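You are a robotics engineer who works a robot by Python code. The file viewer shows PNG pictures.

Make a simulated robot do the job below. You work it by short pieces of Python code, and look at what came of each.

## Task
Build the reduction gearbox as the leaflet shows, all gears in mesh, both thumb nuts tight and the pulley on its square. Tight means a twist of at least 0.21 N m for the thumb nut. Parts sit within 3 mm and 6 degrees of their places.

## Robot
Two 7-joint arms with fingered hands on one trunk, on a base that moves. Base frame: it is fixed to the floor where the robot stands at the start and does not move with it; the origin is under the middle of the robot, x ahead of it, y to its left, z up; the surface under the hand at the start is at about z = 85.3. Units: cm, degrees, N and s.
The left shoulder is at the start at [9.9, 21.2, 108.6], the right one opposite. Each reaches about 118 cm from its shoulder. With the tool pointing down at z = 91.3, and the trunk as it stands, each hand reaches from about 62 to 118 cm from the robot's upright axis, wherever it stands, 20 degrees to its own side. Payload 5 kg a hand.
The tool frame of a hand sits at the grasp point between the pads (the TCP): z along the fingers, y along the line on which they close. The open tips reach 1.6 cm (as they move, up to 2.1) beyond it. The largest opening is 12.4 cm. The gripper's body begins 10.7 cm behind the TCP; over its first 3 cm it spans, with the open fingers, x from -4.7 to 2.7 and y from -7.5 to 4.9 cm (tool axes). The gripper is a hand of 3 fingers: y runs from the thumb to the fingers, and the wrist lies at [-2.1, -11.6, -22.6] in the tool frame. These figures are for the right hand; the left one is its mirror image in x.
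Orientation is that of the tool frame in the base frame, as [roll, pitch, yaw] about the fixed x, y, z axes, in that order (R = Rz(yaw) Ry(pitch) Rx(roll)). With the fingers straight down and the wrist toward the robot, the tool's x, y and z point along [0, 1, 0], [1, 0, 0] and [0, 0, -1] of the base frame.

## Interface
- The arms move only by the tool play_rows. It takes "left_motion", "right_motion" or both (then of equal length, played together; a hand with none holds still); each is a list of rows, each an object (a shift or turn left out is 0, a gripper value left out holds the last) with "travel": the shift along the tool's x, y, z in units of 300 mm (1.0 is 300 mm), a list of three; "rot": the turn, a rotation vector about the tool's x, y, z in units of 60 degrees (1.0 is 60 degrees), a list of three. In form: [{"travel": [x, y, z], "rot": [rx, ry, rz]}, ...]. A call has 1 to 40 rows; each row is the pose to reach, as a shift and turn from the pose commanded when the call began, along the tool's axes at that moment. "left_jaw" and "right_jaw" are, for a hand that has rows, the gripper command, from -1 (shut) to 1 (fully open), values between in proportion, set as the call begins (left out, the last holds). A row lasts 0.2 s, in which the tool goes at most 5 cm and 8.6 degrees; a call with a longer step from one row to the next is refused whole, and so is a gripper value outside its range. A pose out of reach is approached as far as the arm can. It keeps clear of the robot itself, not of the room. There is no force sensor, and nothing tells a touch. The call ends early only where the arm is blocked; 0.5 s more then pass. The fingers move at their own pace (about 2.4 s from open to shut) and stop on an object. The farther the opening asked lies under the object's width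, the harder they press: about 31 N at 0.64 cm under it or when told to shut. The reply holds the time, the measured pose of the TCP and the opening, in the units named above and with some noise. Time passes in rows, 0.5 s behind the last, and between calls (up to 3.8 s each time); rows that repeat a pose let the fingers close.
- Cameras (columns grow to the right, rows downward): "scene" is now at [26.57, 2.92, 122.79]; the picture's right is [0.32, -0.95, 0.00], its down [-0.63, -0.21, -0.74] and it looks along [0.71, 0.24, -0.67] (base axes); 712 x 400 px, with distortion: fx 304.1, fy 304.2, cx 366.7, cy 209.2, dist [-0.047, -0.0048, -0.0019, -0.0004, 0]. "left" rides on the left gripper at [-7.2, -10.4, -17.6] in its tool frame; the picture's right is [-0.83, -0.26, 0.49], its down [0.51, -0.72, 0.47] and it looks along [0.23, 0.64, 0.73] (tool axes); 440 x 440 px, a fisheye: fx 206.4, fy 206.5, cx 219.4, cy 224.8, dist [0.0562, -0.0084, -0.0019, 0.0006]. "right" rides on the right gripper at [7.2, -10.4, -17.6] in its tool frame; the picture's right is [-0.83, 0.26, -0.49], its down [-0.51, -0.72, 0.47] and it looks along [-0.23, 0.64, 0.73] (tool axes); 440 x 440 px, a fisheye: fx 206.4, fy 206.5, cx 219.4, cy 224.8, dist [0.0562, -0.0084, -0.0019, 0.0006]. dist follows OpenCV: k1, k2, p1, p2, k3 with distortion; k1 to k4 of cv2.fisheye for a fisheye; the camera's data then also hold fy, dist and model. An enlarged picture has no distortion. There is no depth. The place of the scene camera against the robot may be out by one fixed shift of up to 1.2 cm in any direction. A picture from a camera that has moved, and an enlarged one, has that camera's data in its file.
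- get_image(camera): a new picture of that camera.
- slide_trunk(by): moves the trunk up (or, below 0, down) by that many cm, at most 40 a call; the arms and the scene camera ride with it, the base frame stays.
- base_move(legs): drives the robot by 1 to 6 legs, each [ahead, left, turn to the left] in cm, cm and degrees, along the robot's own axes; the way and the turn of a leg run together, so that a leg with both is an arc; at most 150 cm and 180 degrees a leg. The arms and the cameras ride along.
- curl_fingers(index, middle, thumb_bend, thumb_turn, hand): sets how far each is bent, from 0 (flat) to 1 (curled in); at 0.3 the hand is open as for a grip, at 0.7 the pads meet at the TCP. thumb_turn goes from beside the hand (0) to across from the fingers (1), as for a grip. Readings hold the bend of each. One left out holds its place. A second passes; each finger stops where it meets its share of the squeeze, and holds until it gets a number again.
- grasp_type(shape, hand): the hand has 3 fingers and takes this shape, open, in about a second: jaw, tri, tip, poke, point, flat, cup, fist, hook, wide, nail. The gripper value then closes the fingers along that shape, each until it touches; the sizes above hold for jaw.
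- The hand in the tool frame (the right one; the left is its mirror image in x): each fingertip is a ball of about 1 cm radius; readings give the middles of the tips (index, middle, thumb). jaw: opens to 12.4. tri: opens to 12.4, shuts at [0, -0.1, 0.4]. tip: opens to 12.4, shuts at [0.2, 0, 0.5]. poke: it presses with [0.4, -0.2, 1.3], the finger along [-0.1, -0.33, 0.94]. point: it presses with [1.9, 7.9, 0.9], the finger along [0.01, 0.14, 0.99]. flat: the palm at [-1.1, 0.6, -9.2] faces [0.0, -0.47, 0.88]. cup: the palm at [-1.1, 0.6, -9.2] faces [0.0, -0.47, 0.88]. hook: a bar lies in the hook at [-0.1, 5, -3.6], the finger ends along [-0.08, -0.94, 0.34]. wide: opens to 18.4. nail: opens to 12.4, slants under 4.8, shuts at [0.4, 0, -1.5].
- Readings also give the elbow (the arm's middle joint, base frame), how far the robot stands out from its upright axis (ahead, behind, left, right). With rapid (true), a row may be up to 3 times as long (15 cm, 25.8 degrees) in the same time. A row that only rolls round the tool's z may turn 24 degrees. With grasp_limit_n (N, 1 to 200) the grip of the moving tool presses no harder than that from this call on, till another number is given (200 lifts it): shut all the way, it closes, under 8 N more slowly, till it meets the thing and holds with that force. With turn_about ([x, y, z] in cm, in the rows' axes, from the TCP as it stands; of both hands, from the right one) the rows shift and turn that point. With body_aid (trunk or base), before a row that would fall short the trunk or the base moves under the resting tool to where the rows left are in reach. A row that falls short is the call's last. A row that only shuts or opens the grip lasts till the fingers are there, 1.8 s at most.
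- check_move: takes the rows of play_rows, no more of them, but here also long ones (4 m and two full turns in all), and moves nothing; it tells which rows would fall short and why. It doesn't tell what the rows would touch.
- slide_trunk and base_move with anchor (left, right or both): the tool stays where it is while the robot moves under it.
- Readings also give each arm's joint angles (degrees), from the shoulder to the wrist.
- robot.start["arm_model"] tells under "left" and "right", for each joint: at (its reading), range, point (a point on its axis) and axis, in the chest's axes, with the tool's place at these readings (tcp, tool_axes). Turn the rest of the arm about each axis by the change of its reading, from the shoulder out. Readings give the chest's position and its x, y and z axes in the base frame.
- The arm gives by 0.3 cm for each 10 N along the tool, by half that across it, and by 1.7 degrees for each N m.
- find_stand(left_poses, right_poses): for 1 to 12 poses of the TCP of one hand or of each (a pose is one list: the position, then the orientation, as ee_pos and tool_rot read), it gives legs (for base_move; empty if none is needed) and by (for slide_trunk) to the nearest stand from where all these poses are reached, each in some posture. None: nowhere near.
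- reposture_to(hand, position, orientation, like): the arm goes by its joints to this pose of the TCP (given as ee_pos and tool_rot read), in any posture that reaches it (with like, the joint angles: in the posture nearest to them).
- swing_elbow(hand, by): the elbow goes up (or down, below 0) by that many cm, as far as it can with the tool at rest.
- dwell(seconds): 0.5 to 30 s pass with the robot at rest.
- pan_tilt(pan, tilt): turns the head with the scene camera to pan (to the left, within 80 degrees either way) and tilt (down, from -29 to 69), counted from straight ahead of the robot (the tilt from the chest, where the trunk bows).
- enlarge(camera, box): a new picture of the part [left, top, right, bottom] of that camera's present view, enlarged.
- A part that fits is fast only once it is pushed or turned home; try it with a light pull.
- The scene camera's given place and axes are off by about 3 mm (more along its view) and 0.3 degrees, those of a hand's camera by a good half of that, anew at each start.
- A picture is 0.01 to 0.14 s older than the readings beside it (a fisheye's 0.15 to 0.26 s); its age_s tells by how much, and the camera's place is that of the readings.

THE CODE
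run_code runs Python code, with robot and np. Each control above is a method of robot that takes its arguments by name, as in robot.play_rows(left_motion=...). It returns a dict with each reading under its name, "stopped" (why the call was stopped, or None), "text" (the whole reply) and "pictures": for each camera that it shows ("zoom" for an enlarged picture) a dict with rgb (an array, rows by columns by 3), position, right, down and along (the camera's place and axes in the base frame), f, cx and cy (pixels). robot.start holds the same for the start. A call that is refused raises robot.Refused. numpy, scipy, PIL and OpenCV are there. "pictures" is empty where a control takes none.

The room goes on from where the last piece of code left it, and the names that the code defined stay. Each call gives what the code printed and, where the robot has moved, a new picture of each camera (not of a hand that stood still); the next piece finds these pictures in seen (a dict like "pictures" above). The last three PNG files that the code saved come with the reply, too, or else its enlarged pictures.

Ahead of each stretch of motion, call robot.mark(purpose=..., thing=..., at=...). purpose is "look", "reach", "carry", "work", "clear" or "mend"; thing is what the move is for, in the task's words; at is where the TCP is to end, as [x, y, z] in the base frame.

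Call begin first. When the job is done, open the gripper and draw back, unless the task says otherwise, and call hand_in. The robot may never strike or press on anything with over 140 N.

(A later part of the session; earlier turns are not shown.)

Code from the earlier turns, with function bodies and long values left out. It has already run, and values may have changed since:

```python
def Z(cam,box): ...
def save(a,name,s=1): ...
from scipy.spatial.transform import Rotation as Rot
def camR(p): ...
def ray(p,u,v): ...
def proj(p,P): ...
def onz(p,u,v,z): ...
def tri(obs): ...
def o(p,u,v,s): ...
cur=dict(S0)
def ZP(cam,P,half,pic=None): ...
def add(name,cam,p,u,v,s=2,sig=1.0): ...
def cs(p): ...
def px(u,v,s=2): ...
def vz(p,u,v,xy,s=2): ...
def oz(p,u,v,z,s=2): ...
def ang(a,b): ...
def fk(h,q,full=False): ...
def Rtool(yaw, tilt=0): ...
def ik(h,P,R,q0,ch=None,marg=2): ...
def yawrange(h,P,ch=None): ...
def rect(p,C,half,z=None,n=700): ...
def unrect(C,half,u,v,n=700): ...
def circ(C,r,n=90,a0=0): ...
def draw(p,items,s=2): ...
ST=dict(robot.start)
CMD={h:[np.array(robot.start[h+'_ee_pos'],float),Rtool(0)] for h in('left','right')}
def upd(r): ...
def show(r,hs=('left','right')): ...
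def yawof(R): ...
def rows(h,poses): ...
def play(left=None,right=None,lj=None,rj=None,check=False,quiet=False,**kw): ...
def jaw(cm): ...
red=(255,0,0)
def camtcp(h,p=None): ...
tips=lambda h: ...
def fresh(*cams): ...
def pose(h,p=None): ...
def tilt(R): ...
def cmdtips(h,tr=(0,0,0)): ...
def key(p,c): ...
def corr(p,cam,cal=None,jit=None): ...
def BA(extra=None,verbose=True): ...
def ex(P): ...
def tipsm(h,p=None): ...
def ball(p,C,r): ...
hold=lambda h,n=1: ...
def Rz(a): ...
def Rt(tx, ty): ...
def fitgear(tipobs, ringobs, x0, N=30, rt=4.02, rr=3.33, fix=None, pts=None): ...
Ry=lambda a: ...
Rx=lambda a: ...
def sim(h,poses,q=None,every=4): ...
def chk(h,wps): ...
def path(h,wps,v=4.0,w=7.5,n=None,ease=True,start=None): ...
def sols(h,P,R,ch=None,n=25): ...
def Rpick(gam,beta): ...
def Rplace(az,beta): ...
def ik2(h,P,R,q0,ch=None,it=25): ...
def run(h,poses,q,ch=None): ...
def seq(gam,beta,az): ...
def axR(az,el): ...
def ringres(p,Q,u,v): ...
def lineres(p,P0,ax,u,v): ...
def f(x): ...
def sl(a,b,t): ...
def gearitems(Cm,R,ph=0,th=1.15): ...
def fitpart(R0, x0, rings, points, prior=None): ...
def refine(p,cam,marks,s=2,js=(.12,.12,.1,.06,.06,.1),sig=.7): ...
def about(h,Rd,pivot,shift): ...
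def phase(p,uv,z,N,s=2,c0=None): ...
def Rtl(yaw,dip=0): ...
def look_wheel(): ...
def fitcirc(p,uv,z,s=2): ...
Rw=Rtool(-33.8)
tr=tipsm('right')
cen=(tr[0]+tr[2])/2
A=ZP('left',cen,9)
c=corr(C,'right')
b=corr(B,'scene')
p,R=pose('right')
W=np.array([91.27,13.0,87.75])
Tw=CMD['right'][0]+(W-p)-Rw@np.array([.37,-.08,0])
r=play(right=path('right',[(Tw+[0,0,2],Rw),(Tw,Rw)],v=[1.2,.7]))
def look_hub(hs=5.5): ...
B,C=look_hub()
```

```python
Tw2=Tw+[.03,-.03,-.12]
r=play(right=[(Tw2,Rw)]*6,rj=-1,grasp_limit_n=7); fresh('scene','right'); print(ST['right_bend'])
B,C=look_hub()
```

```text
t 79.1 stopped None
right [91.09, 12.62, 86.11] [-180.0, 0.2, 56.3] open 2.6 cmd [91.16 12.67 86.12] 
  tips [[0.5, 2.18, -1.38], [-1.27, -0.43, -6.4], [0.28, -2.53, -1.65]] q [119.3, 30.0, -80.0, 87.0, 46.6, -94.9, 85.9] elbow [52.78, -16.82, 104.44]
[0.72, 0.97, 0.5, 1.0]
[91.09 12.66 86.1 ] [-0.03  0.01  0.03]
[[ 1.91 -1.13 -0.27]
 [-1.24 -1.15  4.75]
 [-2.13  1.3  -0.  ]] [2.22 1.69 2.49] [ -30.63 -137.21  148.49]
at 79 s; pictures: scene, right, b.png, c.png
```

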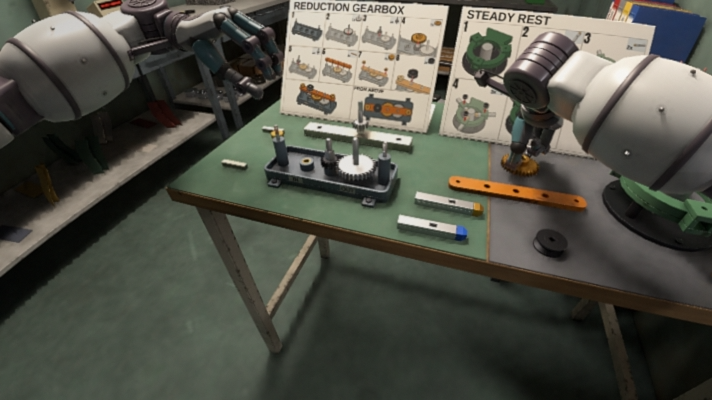

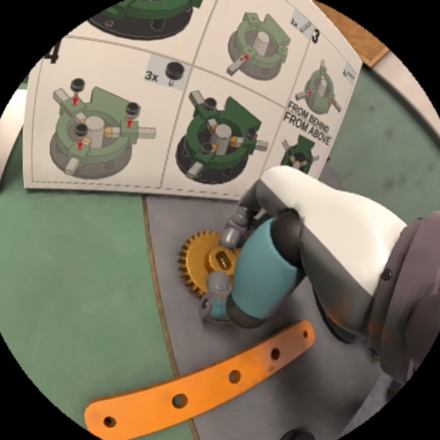

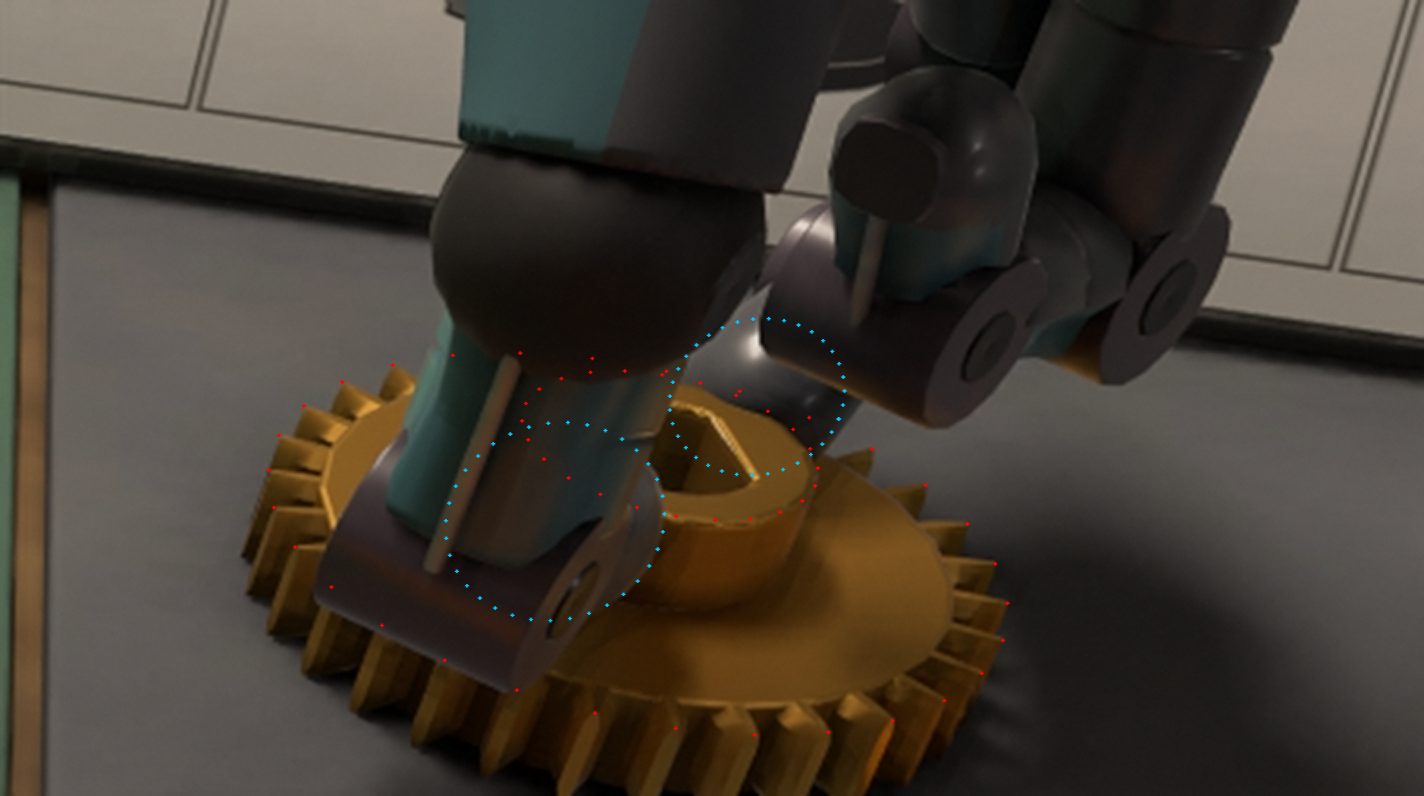

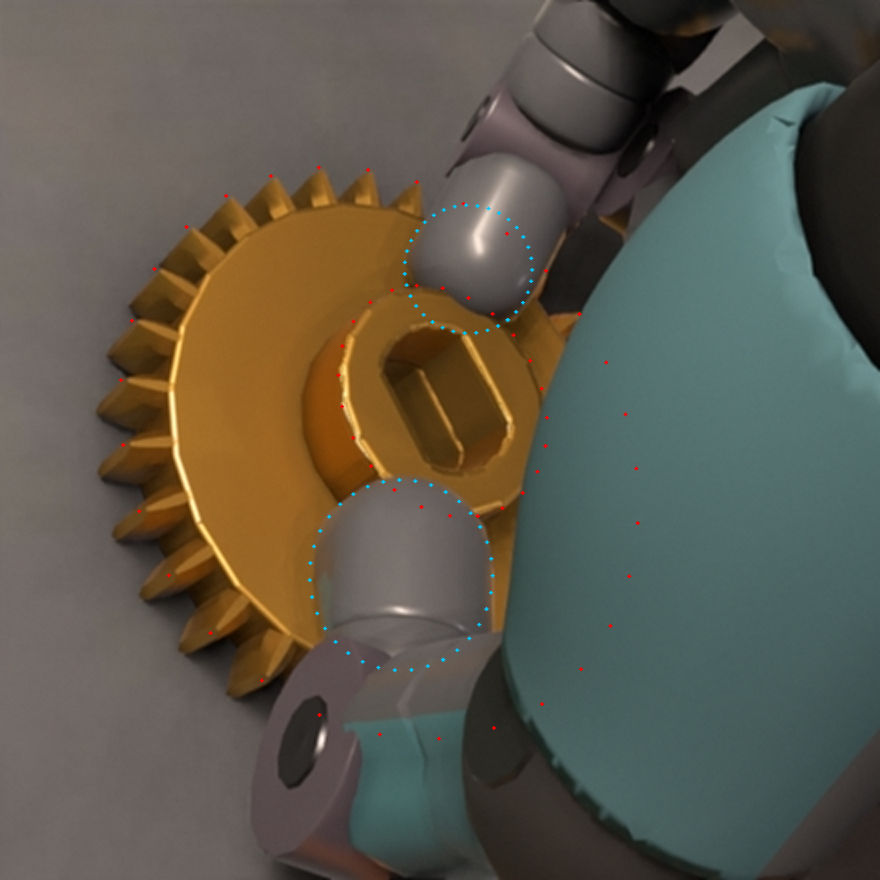

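```python
p0=CMD['right'][0].copy()
r=play(right=[(p0+[0,0,dz],Rw) for dz in(0,0,0,.3,.9,1.6,2.0,2.1)],rj=-1,grasp_limit_n=13); fresh('scene','right'); print(ST['right_bend'])
W=W+[0,0,2.1]
B,C=look_hub()
```

```text
t 81.2 stopped None
right [90.97, 12.59, 88.13] [-180.0, 0.1, 56.3] open 1.34 cmd [91.16 12.67 88.22] 
  tips [[0.51, 1.19, -1.63], [-1.21, -0.45, -6.35], [0.44, -1.77, -1.8]] q [121.1, 30.1, -80.0, 87.2, 48.0, -95.8, 85.5] elbow [52.81, -17.12, 105.33]
[0.75, 0.97, 0.5, 1.0]
[90.96 12.72 88.24] [-0.12  0.14  0.1 ]
[[ 0.96 -0.51  0.02]
 [-1.35 -1.02  4.75]
 [-1.54  1.08  0.19]] [1.09 1.69 1.88] [ -27.88 -142.83  145.05]
at 81 s; pictures: scene, right, b.png, c.png
```

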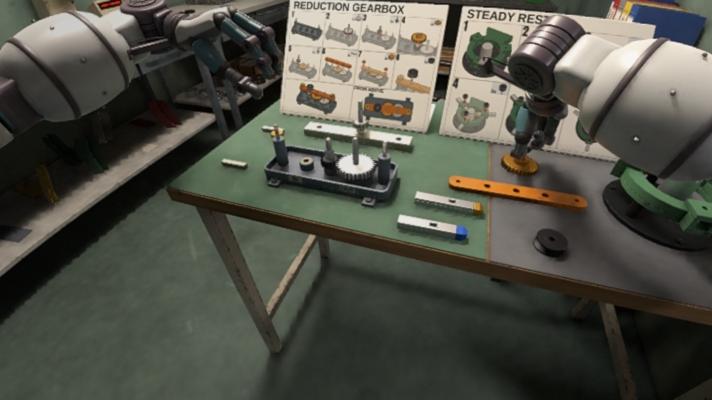

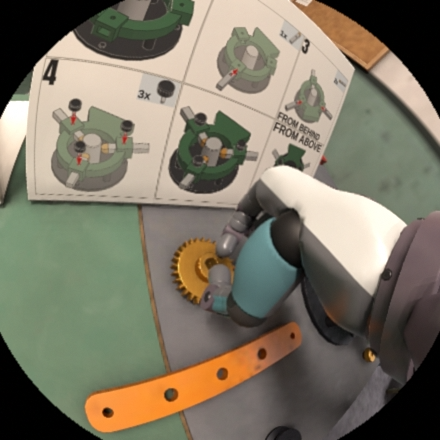

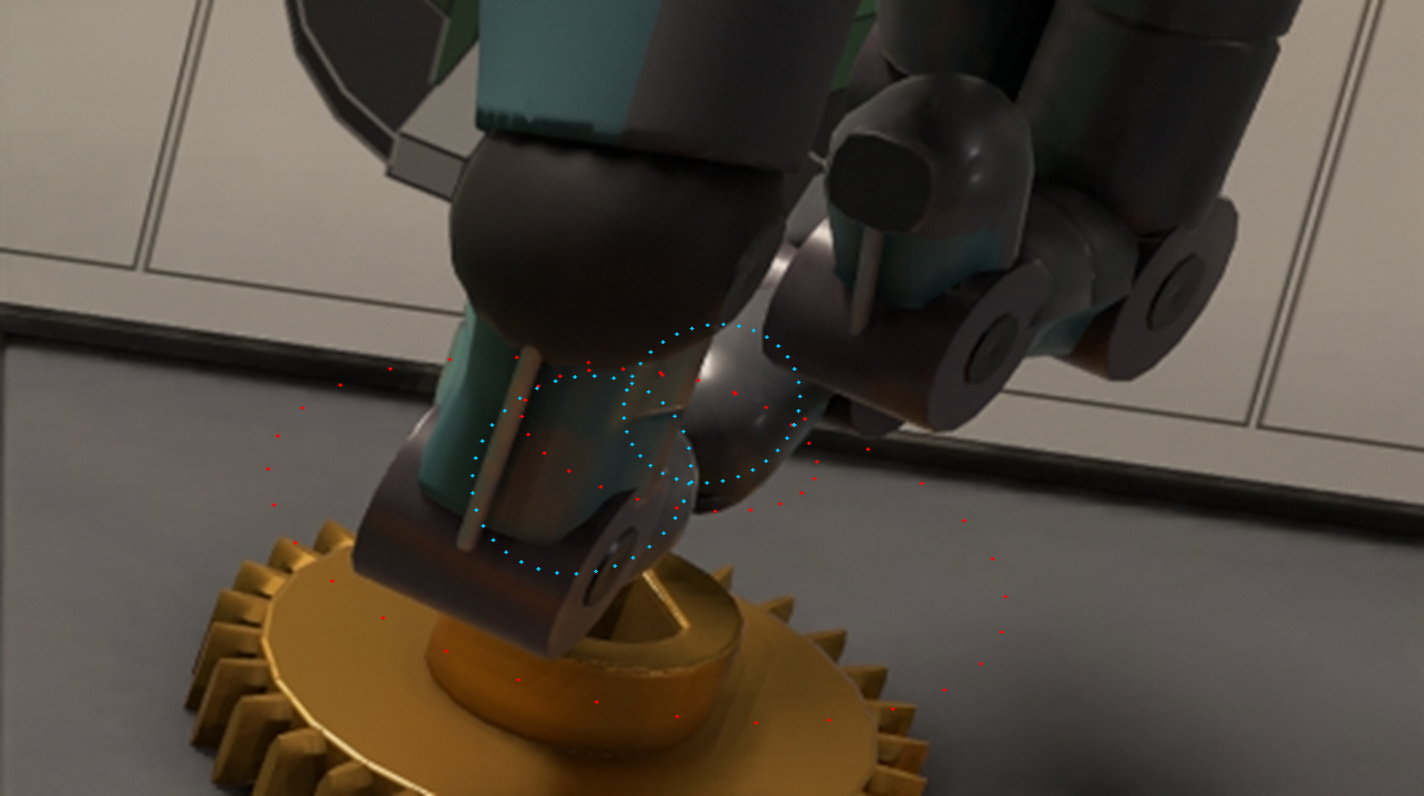

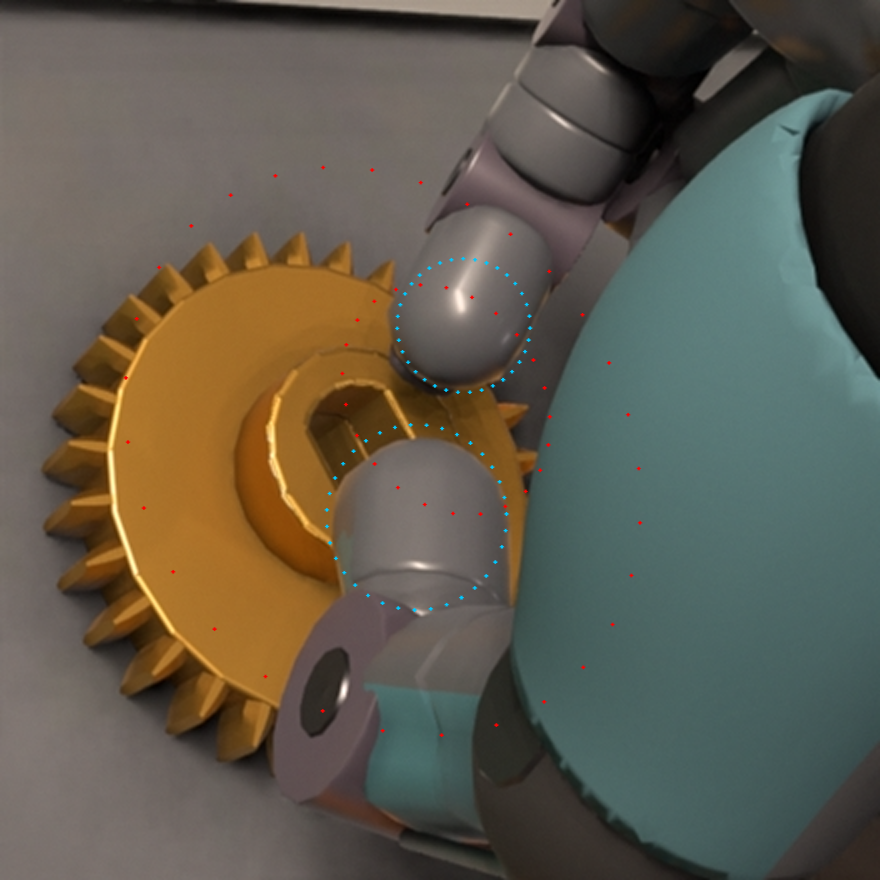

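```python
p0=CMD['right'][0].copy(); Rw=Rtl(-33.8,-.5)
W=np.array([91.24,13.04,86.27]); Tw=W-Rw@np.array([-.3,-.7,.35])-[-.06,.06,0]; print(Tw)
robot.mark(purpose='mend',thing='brass wheel',at=Tw.tolist())
r=play(right=path('right',[([Tw[0],Tw[1],90.4],Rw)],v=1.2),rj=jaw(4.0),grasp_limit_n=200)
r=upd(robot.grasp_type(shape='jaw',hand='right')); show(r,['right']); fresh('scene','right')
B=ZP('scene',W+[0,0,1],7.5); C=ZP('right',W+[0,0,.5],5.5)
for q,cn,n in((B,'scene','b'),(C,'right','c')):
    q=corr(q,cn); save(draw(q,[(W+circ([0,0,.25],4,30,4.2),red),(W+circ([0,0,1.48],1.57,24),red)]),n+'.png')
p,R=pose('right'); print(p)
```

```text
[92.05 12.84 86.61]
t 82.7 stopped None
right [91.92, 12.76, 90.41] [-179.6, -0.2, 56.3] open 3.92 cmd [92.05 12.84 90.4 ] 
  tips [[0.36, 2.99, -1.44], [-1.23, -0.52, -5.65], [0.25, -3.05, -1.58]] q [122.3, 29.1, -78.7, 84.9, 48.9, -96.3, 83.6] elbow [53.35, -16.76, 106.41]
t 83.6 stopped None
right [91.91, 12.77, 90.38] [-179.6, -0.1, 56.3] open 11.3 cmd [92.05 12.84 90.4 ] 
  tips [[0.8, 6.89, 0.38], [-1.62, 6.25, 0.42], [0.17, -6.95, 0.3]] q [122.2, 29.1, -78.7, 84.9, 48.9, -96.3, 83.6] elbow [53.35, -16.76, 106.41]
[91.88 12.82 90.6 ]
at 84 s; pictures: scene, right, b.png, c.png
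```

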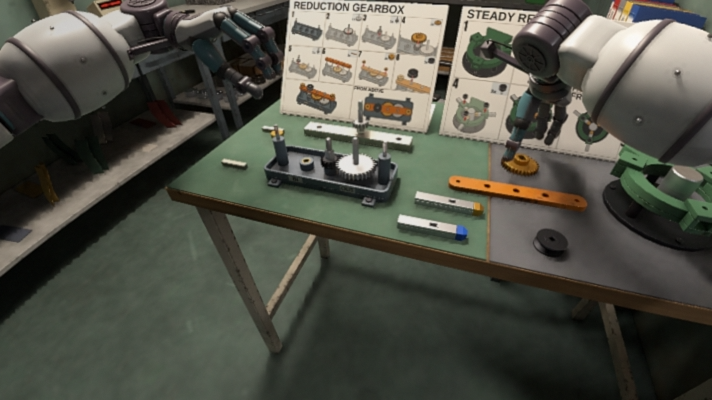

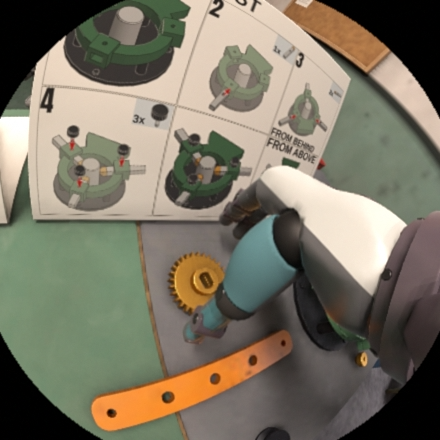

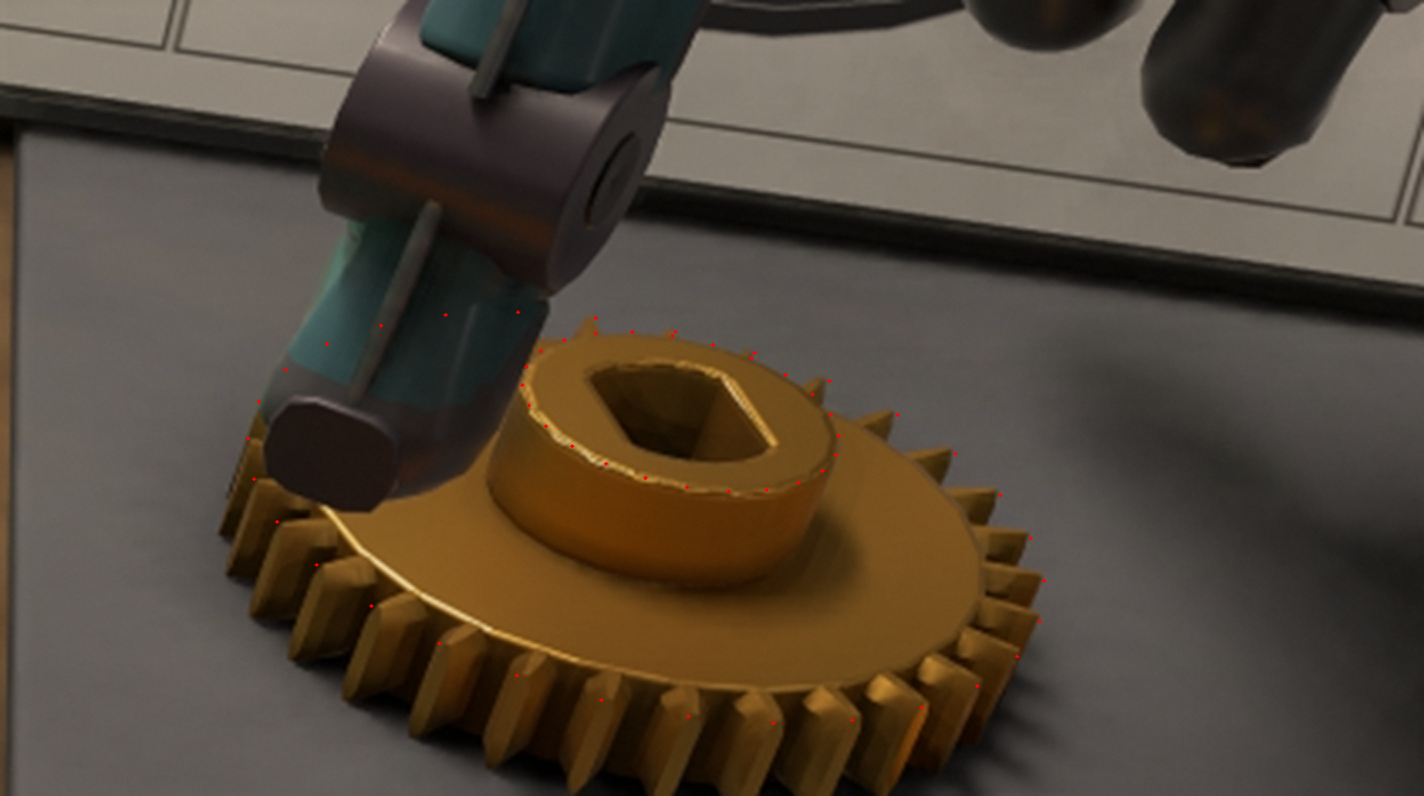

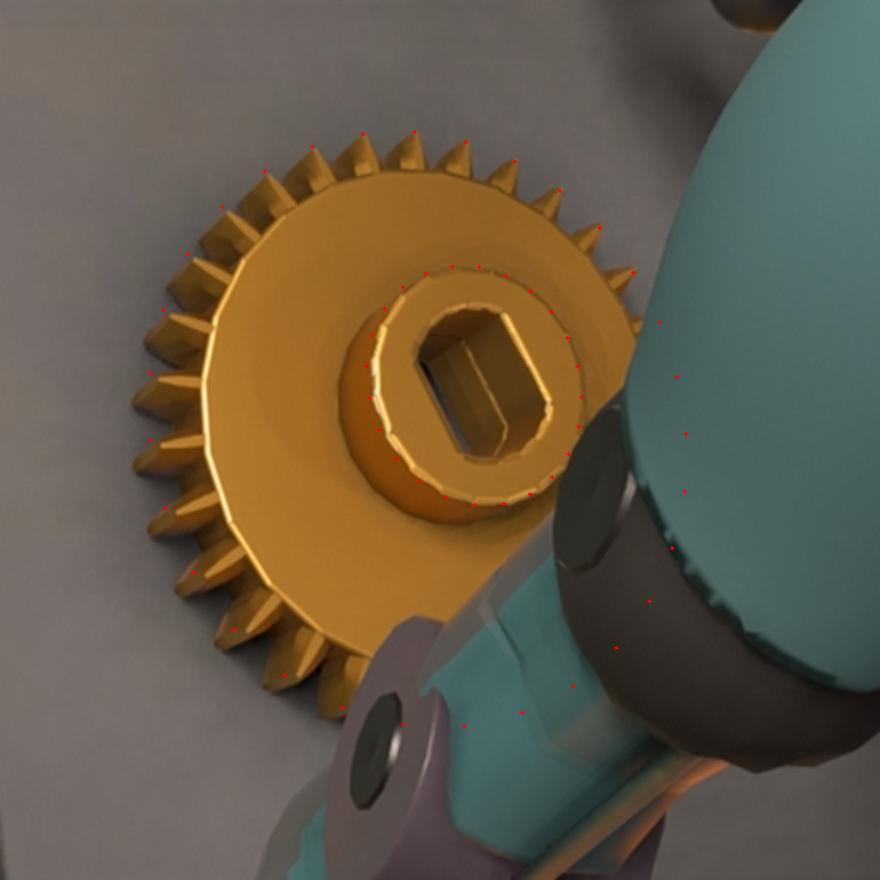

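```python
Tw=np.array([92.11,12.92,86.63])
r=play(right=path('right',[(Tw+[0,0,1.5],Rw),(Tw,Rw)],v=[1.2,.5]),rj=jaw(10.4)); fresh('scene','right')
def look_wheel():
    p,R=pose('right'); print(p,np.degrees(Rot.from_matrix(R@CMD['right'][1].T).as_rotvec()))
    B=ZP('scene',W+[0,0,1],10); C=ZP('right',W,7.5)
    for q,cn,n in((B,'scene','b'),(C,'right','c')):
        q=corr(q,cn); save(draw(q,[(W+circ([0,0,.25],4,30,4.2),red)]+[(ball(q,t,rr),(0,200,255)) for t,rr in zip(tipsm('right'),(.9,.9,1.1))]),n+'.png')
    d=tipsm('right')-W; print(d,np.hypot(d[:,0],d[:,1]),np.degrees(np.arctan2(d[:,1],d[:,0])))
    return B,C
B,C=look_wheel()
```

```text
t 85.6 stopped None
right [92.09, 13.07, 87.12] [-180.0, -0.4, 56.4] open 9.84 cmd [92.11 12.92 86.63] 
  tips [[0.74, 4.76, 0.82], [-1.58, 5.06, 0.5], [0.12, -4.44, 0.55]] q [120.2, 29.2, -80.0, 85.2, 47.1, -94.2, 85.2] elbow [53.22, -16.44, 104.93]
[91.92 13.12 87.05] [ 0.03 -0.74  0.08]
[[ 5.06 -1.94 -0.02]
 [ 4.02 -4.04  0.28]
 [-2.94  2.65  0.23]] [5.42 5.69 3.96] [-20.97 -45.14 137.96]
at 86 s; pictures: scene, right, b.png, c.png
```

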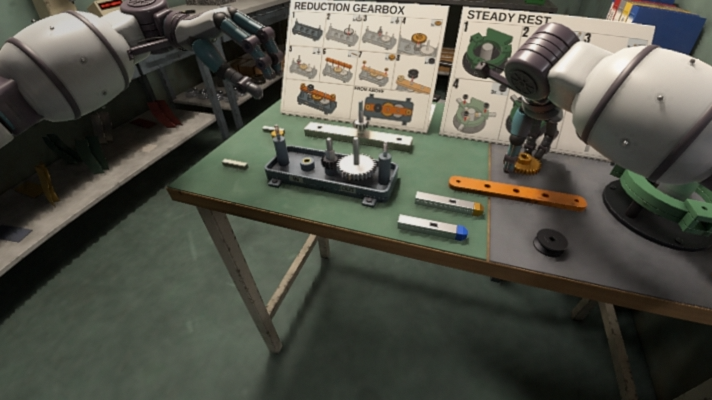

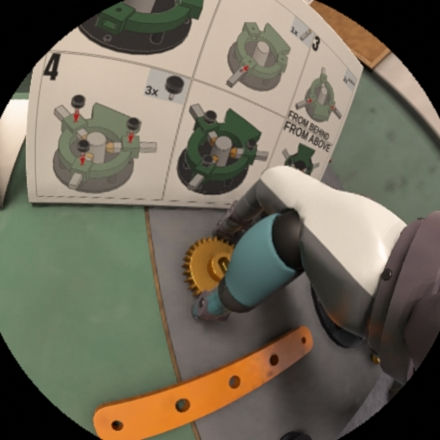

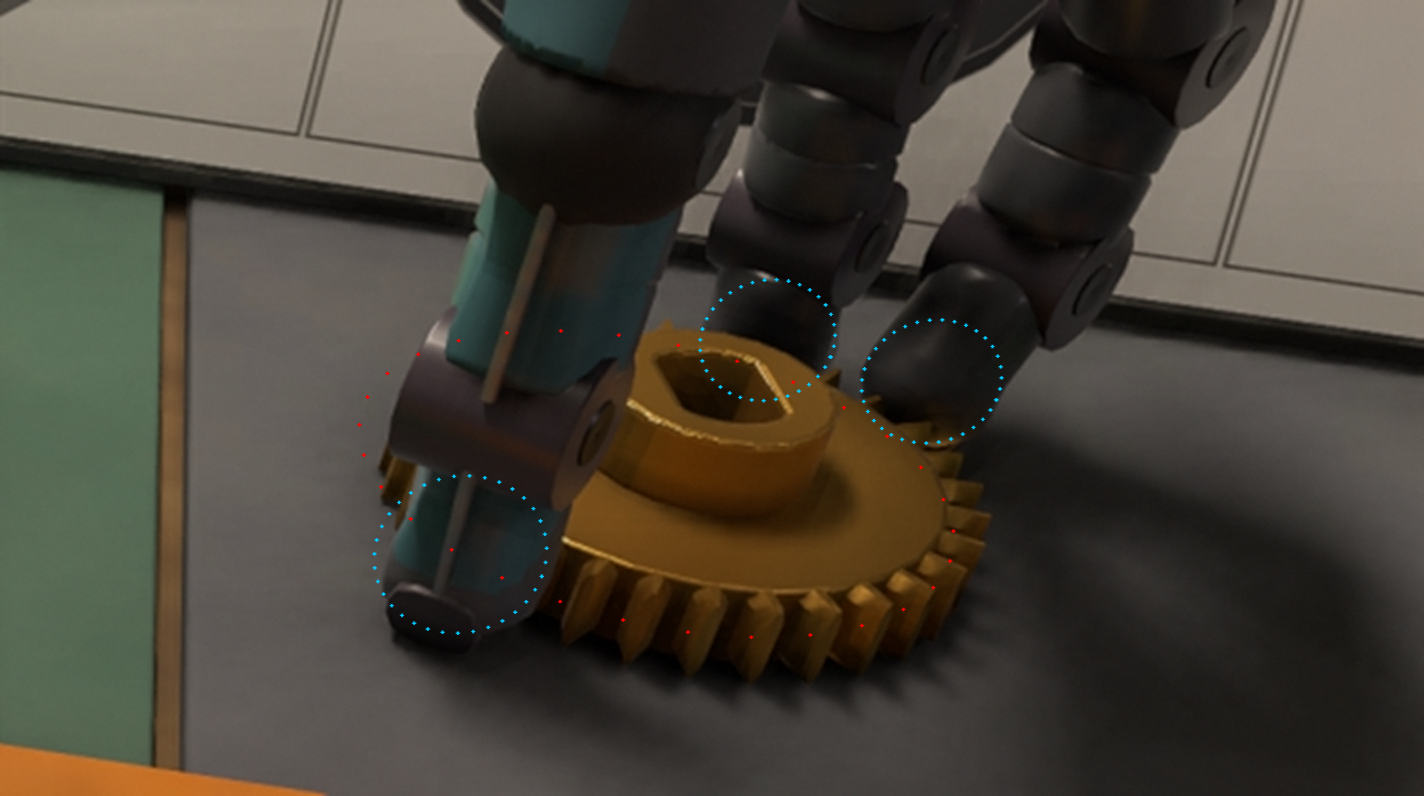

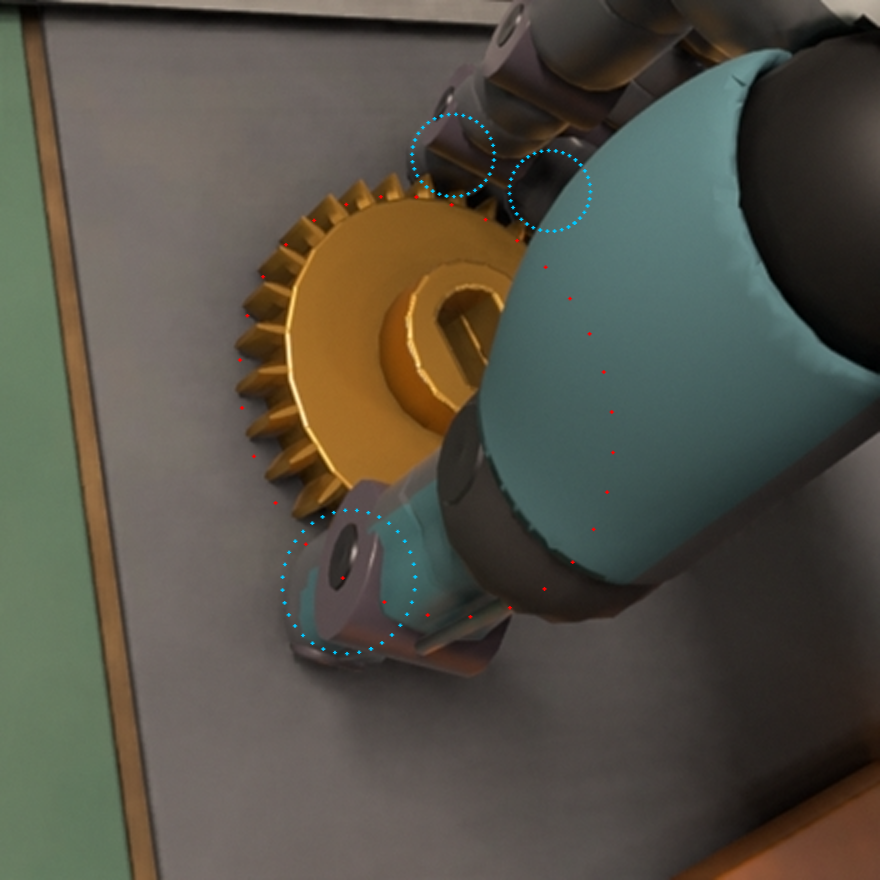

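```python
import time
fresh('scene','right')
show(ST,['right'])
print(ST['right_bend'], W)
B,C=look_wheel()
save(cur['right']['rgb'],'a.png',2)
```

```text
t 85.6 stopped None
right [92.09, 13.07, 87.12] [-180.0, -0.4, 56.4] open 9.84 cmd [92.11 12.92 86.63] 
  tips [[0.74, 4.76, 0.82], [-1.58, 5.06, 0.5], [0.12, -4.44, 0.55]] q [120.2, 29.2, -80.0, 85.2, 47.1, -94.2, 85.2] elbow [53.22, -16.44, 104.93]
[0.43, 0.44, 0.39, 0.99] [91.24 13.04 86.27]
[91.92 13.12 87.05] [ 0.03 -0.74  0.08]
[[ 5.06 -1.94 -0.02]
 [ 4.02 -4.04  0.28]
 [-2.94  2.65  0.23]] [5.42 5.69 3.96] [-20.97 -45.14 137.96]
at 86 s; pictures: b.png, c.png, a.png
```

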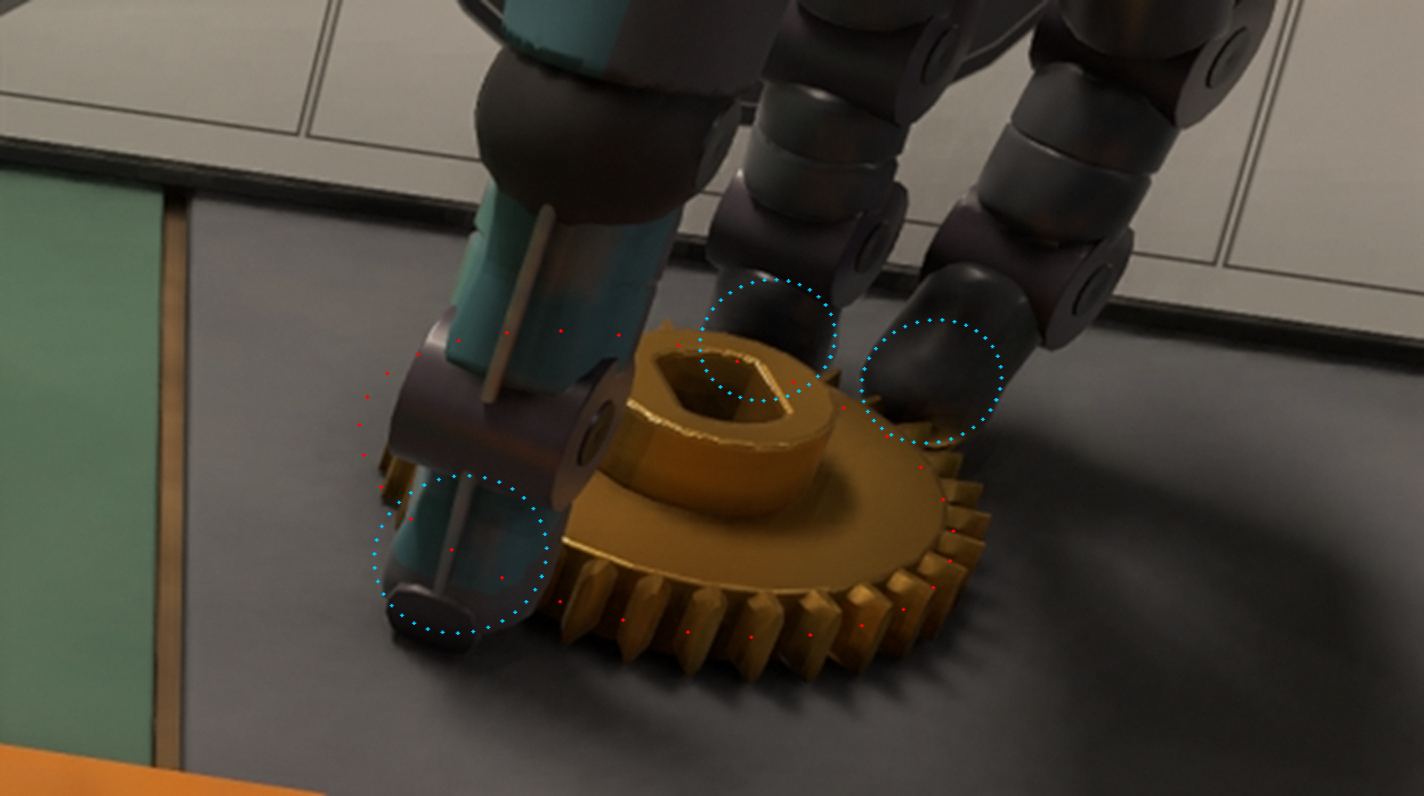

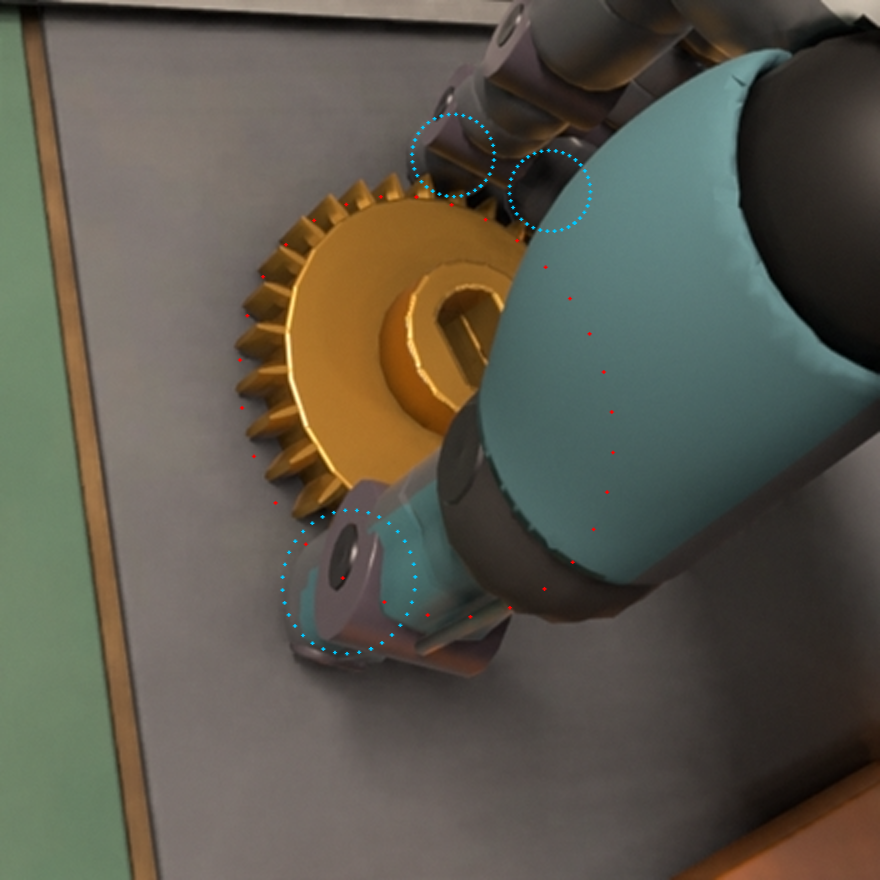

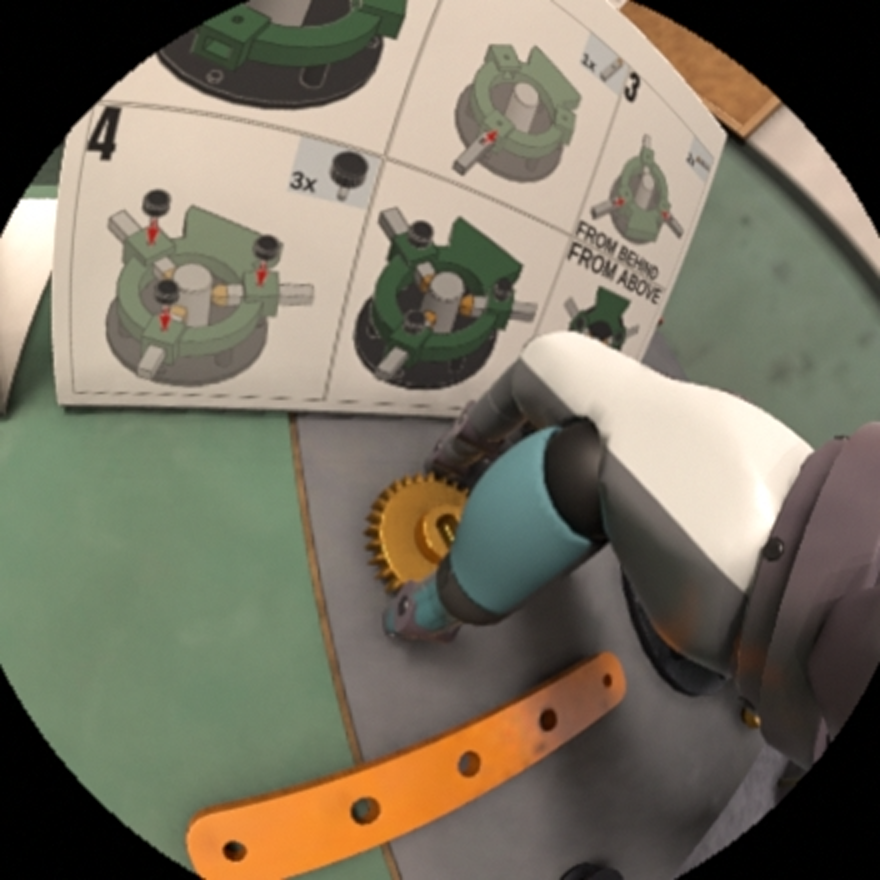

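```python
r=robot.get_image(camera='right'); print(r['text']); print([k for k in r])
print({k:v for k,v in r['pictures']['right'].items() if k!='rgb'})
```

```text
taken
['stopped', 'text', 'taken', 'pictures']
{'position': array([ 87.17,  24.79, 104.69]), 'right': array([-0.24, -0.84,  0.49]), 'down': array([-0.88, -0.02, -0.48]), 'along': array([ 0.41, -0.54, -0.73]), 'f': 206.4, 'cx': 219.4, 'cy': 224.8, 'fy': 206.5, 'dist': array([ 0.06, -0.01, -0.  ,  0.  ]), 'model': 'fisheye', 'age_s': 0.176}
at 86 s; pictures: none, as the robot has not moved
```

```python
Bc=corr(B,'scene'); Cc=corr(C,'right')
print(oz(Bc,728,388,87.75), fitcirc(Bc,[(833,410),(815,435),(780,445),(730,442),(680,430),(640,408),(700,335),(760,345),(810,378)],87.75))
print(fitcirc(Cc,[(410,315),(425,280),(455,263),(490,263),(418,365),(440,395),(409,340)],87.75))
print(fitcirc(Cc,[(289,330),(295,280),(330,228),(390,198),(440,200),(296,405),(325,458)],86.52))
print(fitcirc(Bc,[(565,542),(640,570),(730,588),(820,588),(900,563),(940,522),(930,465)],86.52))
```

```text
[91.89 12.38 87.75] (array([91.85, 12.48,  1.48]), array([-0.  ,  0.01,  0.02, -0.01,  0.01, -0.02, -0.02,  0.07, -0.07]))
(array([91.74, 12.64,  1.56]), array([ 0.  , -0.01, -0.03,  0.03,  0.01, -0.03,  0.04]))
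(array([91.81, 12.66,  3.39]), array([-0.05,  0.02,  0.01,  0.01, -0.01,  0.03, -0.  ]))
(array([92.02, 12.56,  3.45]), array([-0.02,  0.01,  0.03,  0.01, -0.04, -0.  ,  0.02]))
at 86 s; pictures: none, as the robot has not moved
```

```python
W=np.array([91.85,12.6,86.27])
robot.mark(purpose='reach',thing='brass wheel',at=[92.0,12.85,86.7])
Tw=np.array([92.03,12.83,86.68])
r=play(right=path('right',[(Tw,Rw)],n=3)+[(Tw,Rw)]*3,rj=jaw(5.6),grasp_limit_n=200)
print(ST['right_bend'])
fresh('scene','right'); B,C=look_wheel()
```

```text
t 87.1 stopped None
right [92.23, 12.86, 86.96] [-179.9, -0.3, 56.0] open 6.9 cmd [92.03 12.83 86.68] 
  tips [[0.83, 4.55, 0.51], [-1.61, 4.66, 0.54], [0.11, -4.38, 0.36]] q [120.2, 29.2, -80.0, 85.1, 47.0, -94.3, 85.3] elbow [53.09, -16.57, 104.88]
[0.46, 0.46, 0.49, 0.99]
[92.1  12.94 87.1 ] [-0.02 -0.71 -0.12]
[[ 4.49 -1.51  0.33]
 [ 3.22 -3.59  0.29]
 [-3.32  2.88  0.46]] [4.74 4.83 4.39] [-18.51 -48.07 139.05]
at 87 s; pictures: scene, right, b.png, c.png
```

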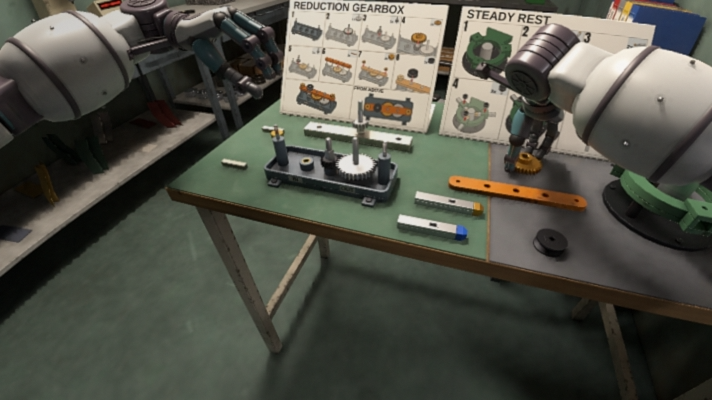

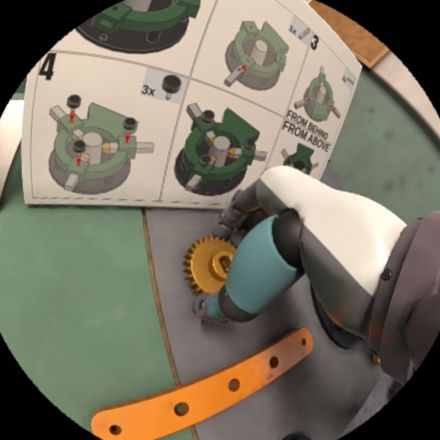

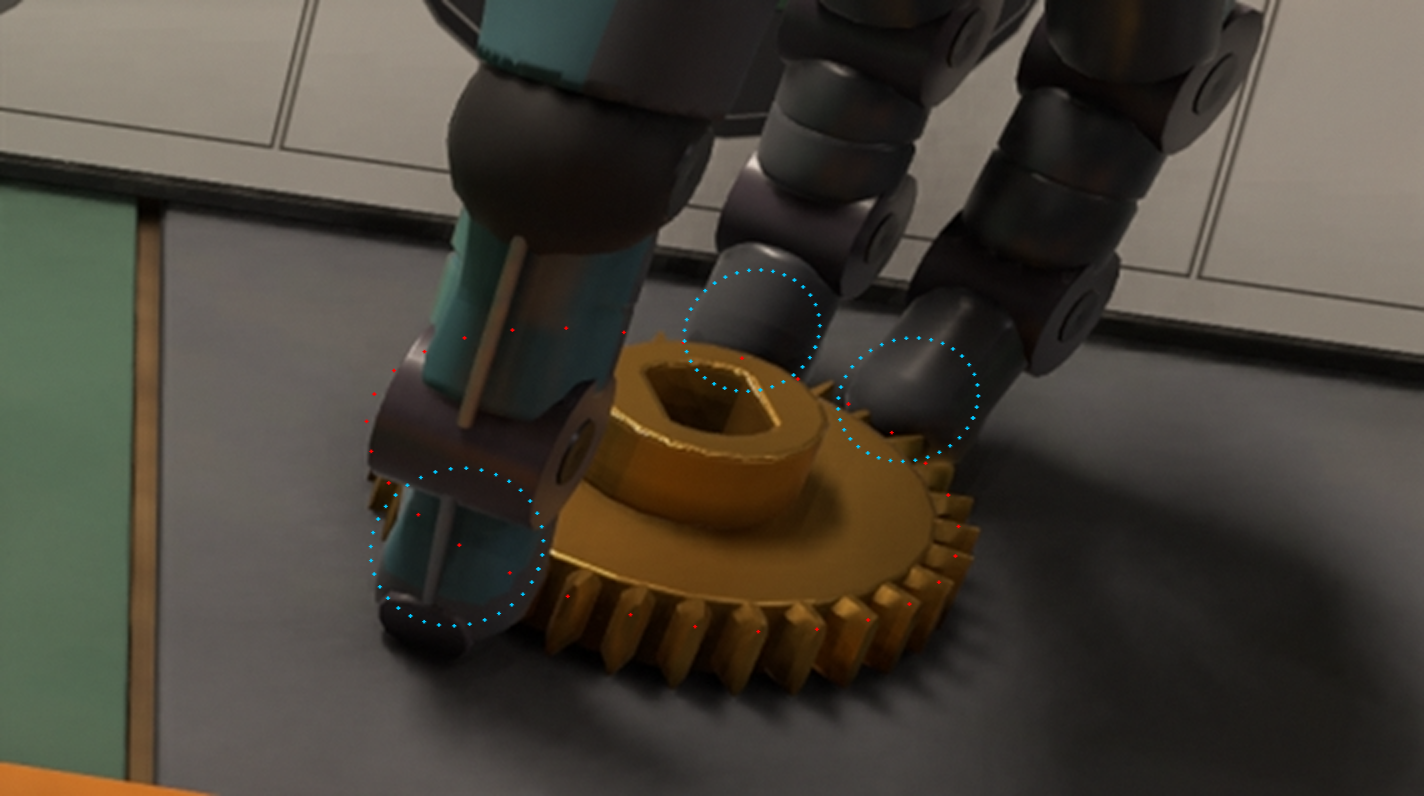

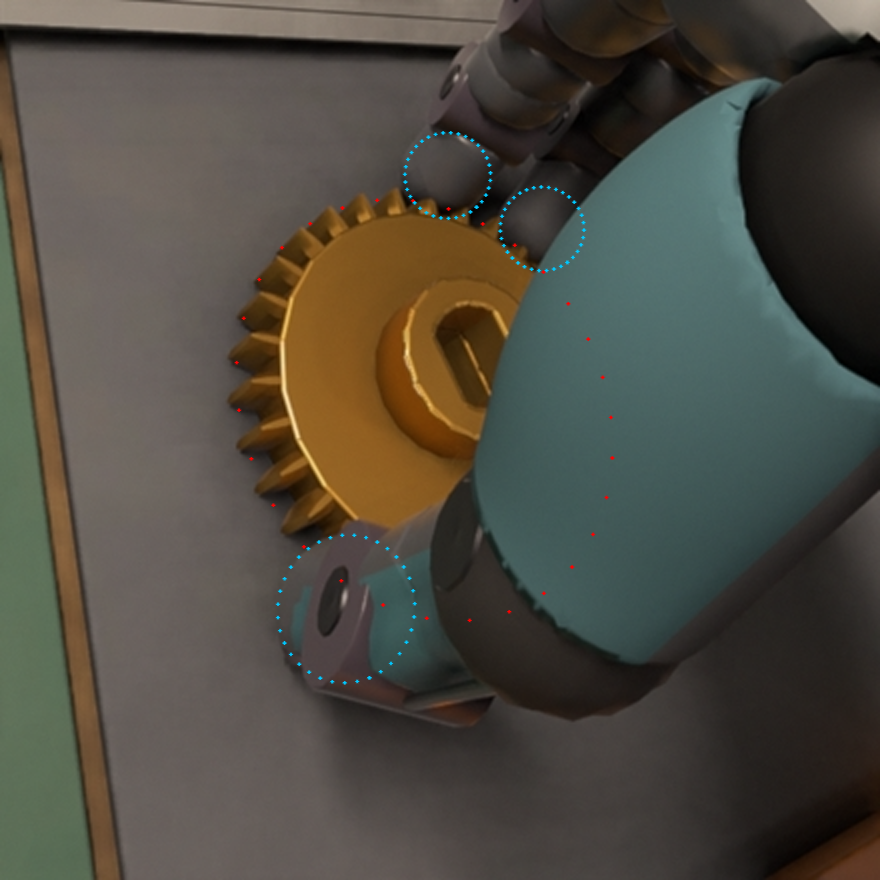

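```python
robot.mark(purpose='carry',thing='brass wheel',at=[92.0,12.85,88.4])
Tl=Tw+[0.05,0,1.75]
r=play(right=path('right',[(Tl,Rw)],n=5))
print(ST['right_bend'])
fresh('scene','right'); W0=W.copy(); W=W0+[0,0,1.4]; B,C=look_wheel()
```

```text
t 88.6 stopped None
right [92.06, 12.81, 88.45] [-179.6, -0.2, 56.3] open 4.91 cmd [92.08 12.83 88.43] 
  tips [[0.77, 3.54, 0.51], [-1.47, 3.41, 0.48], [0.03, -3.32, 0.3]] q [121.7, 29.1, -80.0, 84.8, 48.6, -94.9, 84.5] elbow [52.96, -16.38, 105.72]
[0.53, 0.55, 0.55, 1.0]
[92.18 12.99 88.4 ] [ 0.17 -0.25 -0.05]
[[ 3.7  -0.94  0.2 ]
 [ 2.35 -2.73  0.22]
 [-2.41  2.26  0.46]] [3.82 3.6  3.3 ] [-14.27 -49.33 136.77]
at 89 s; pictures: scene, right, b.png, c.png
```

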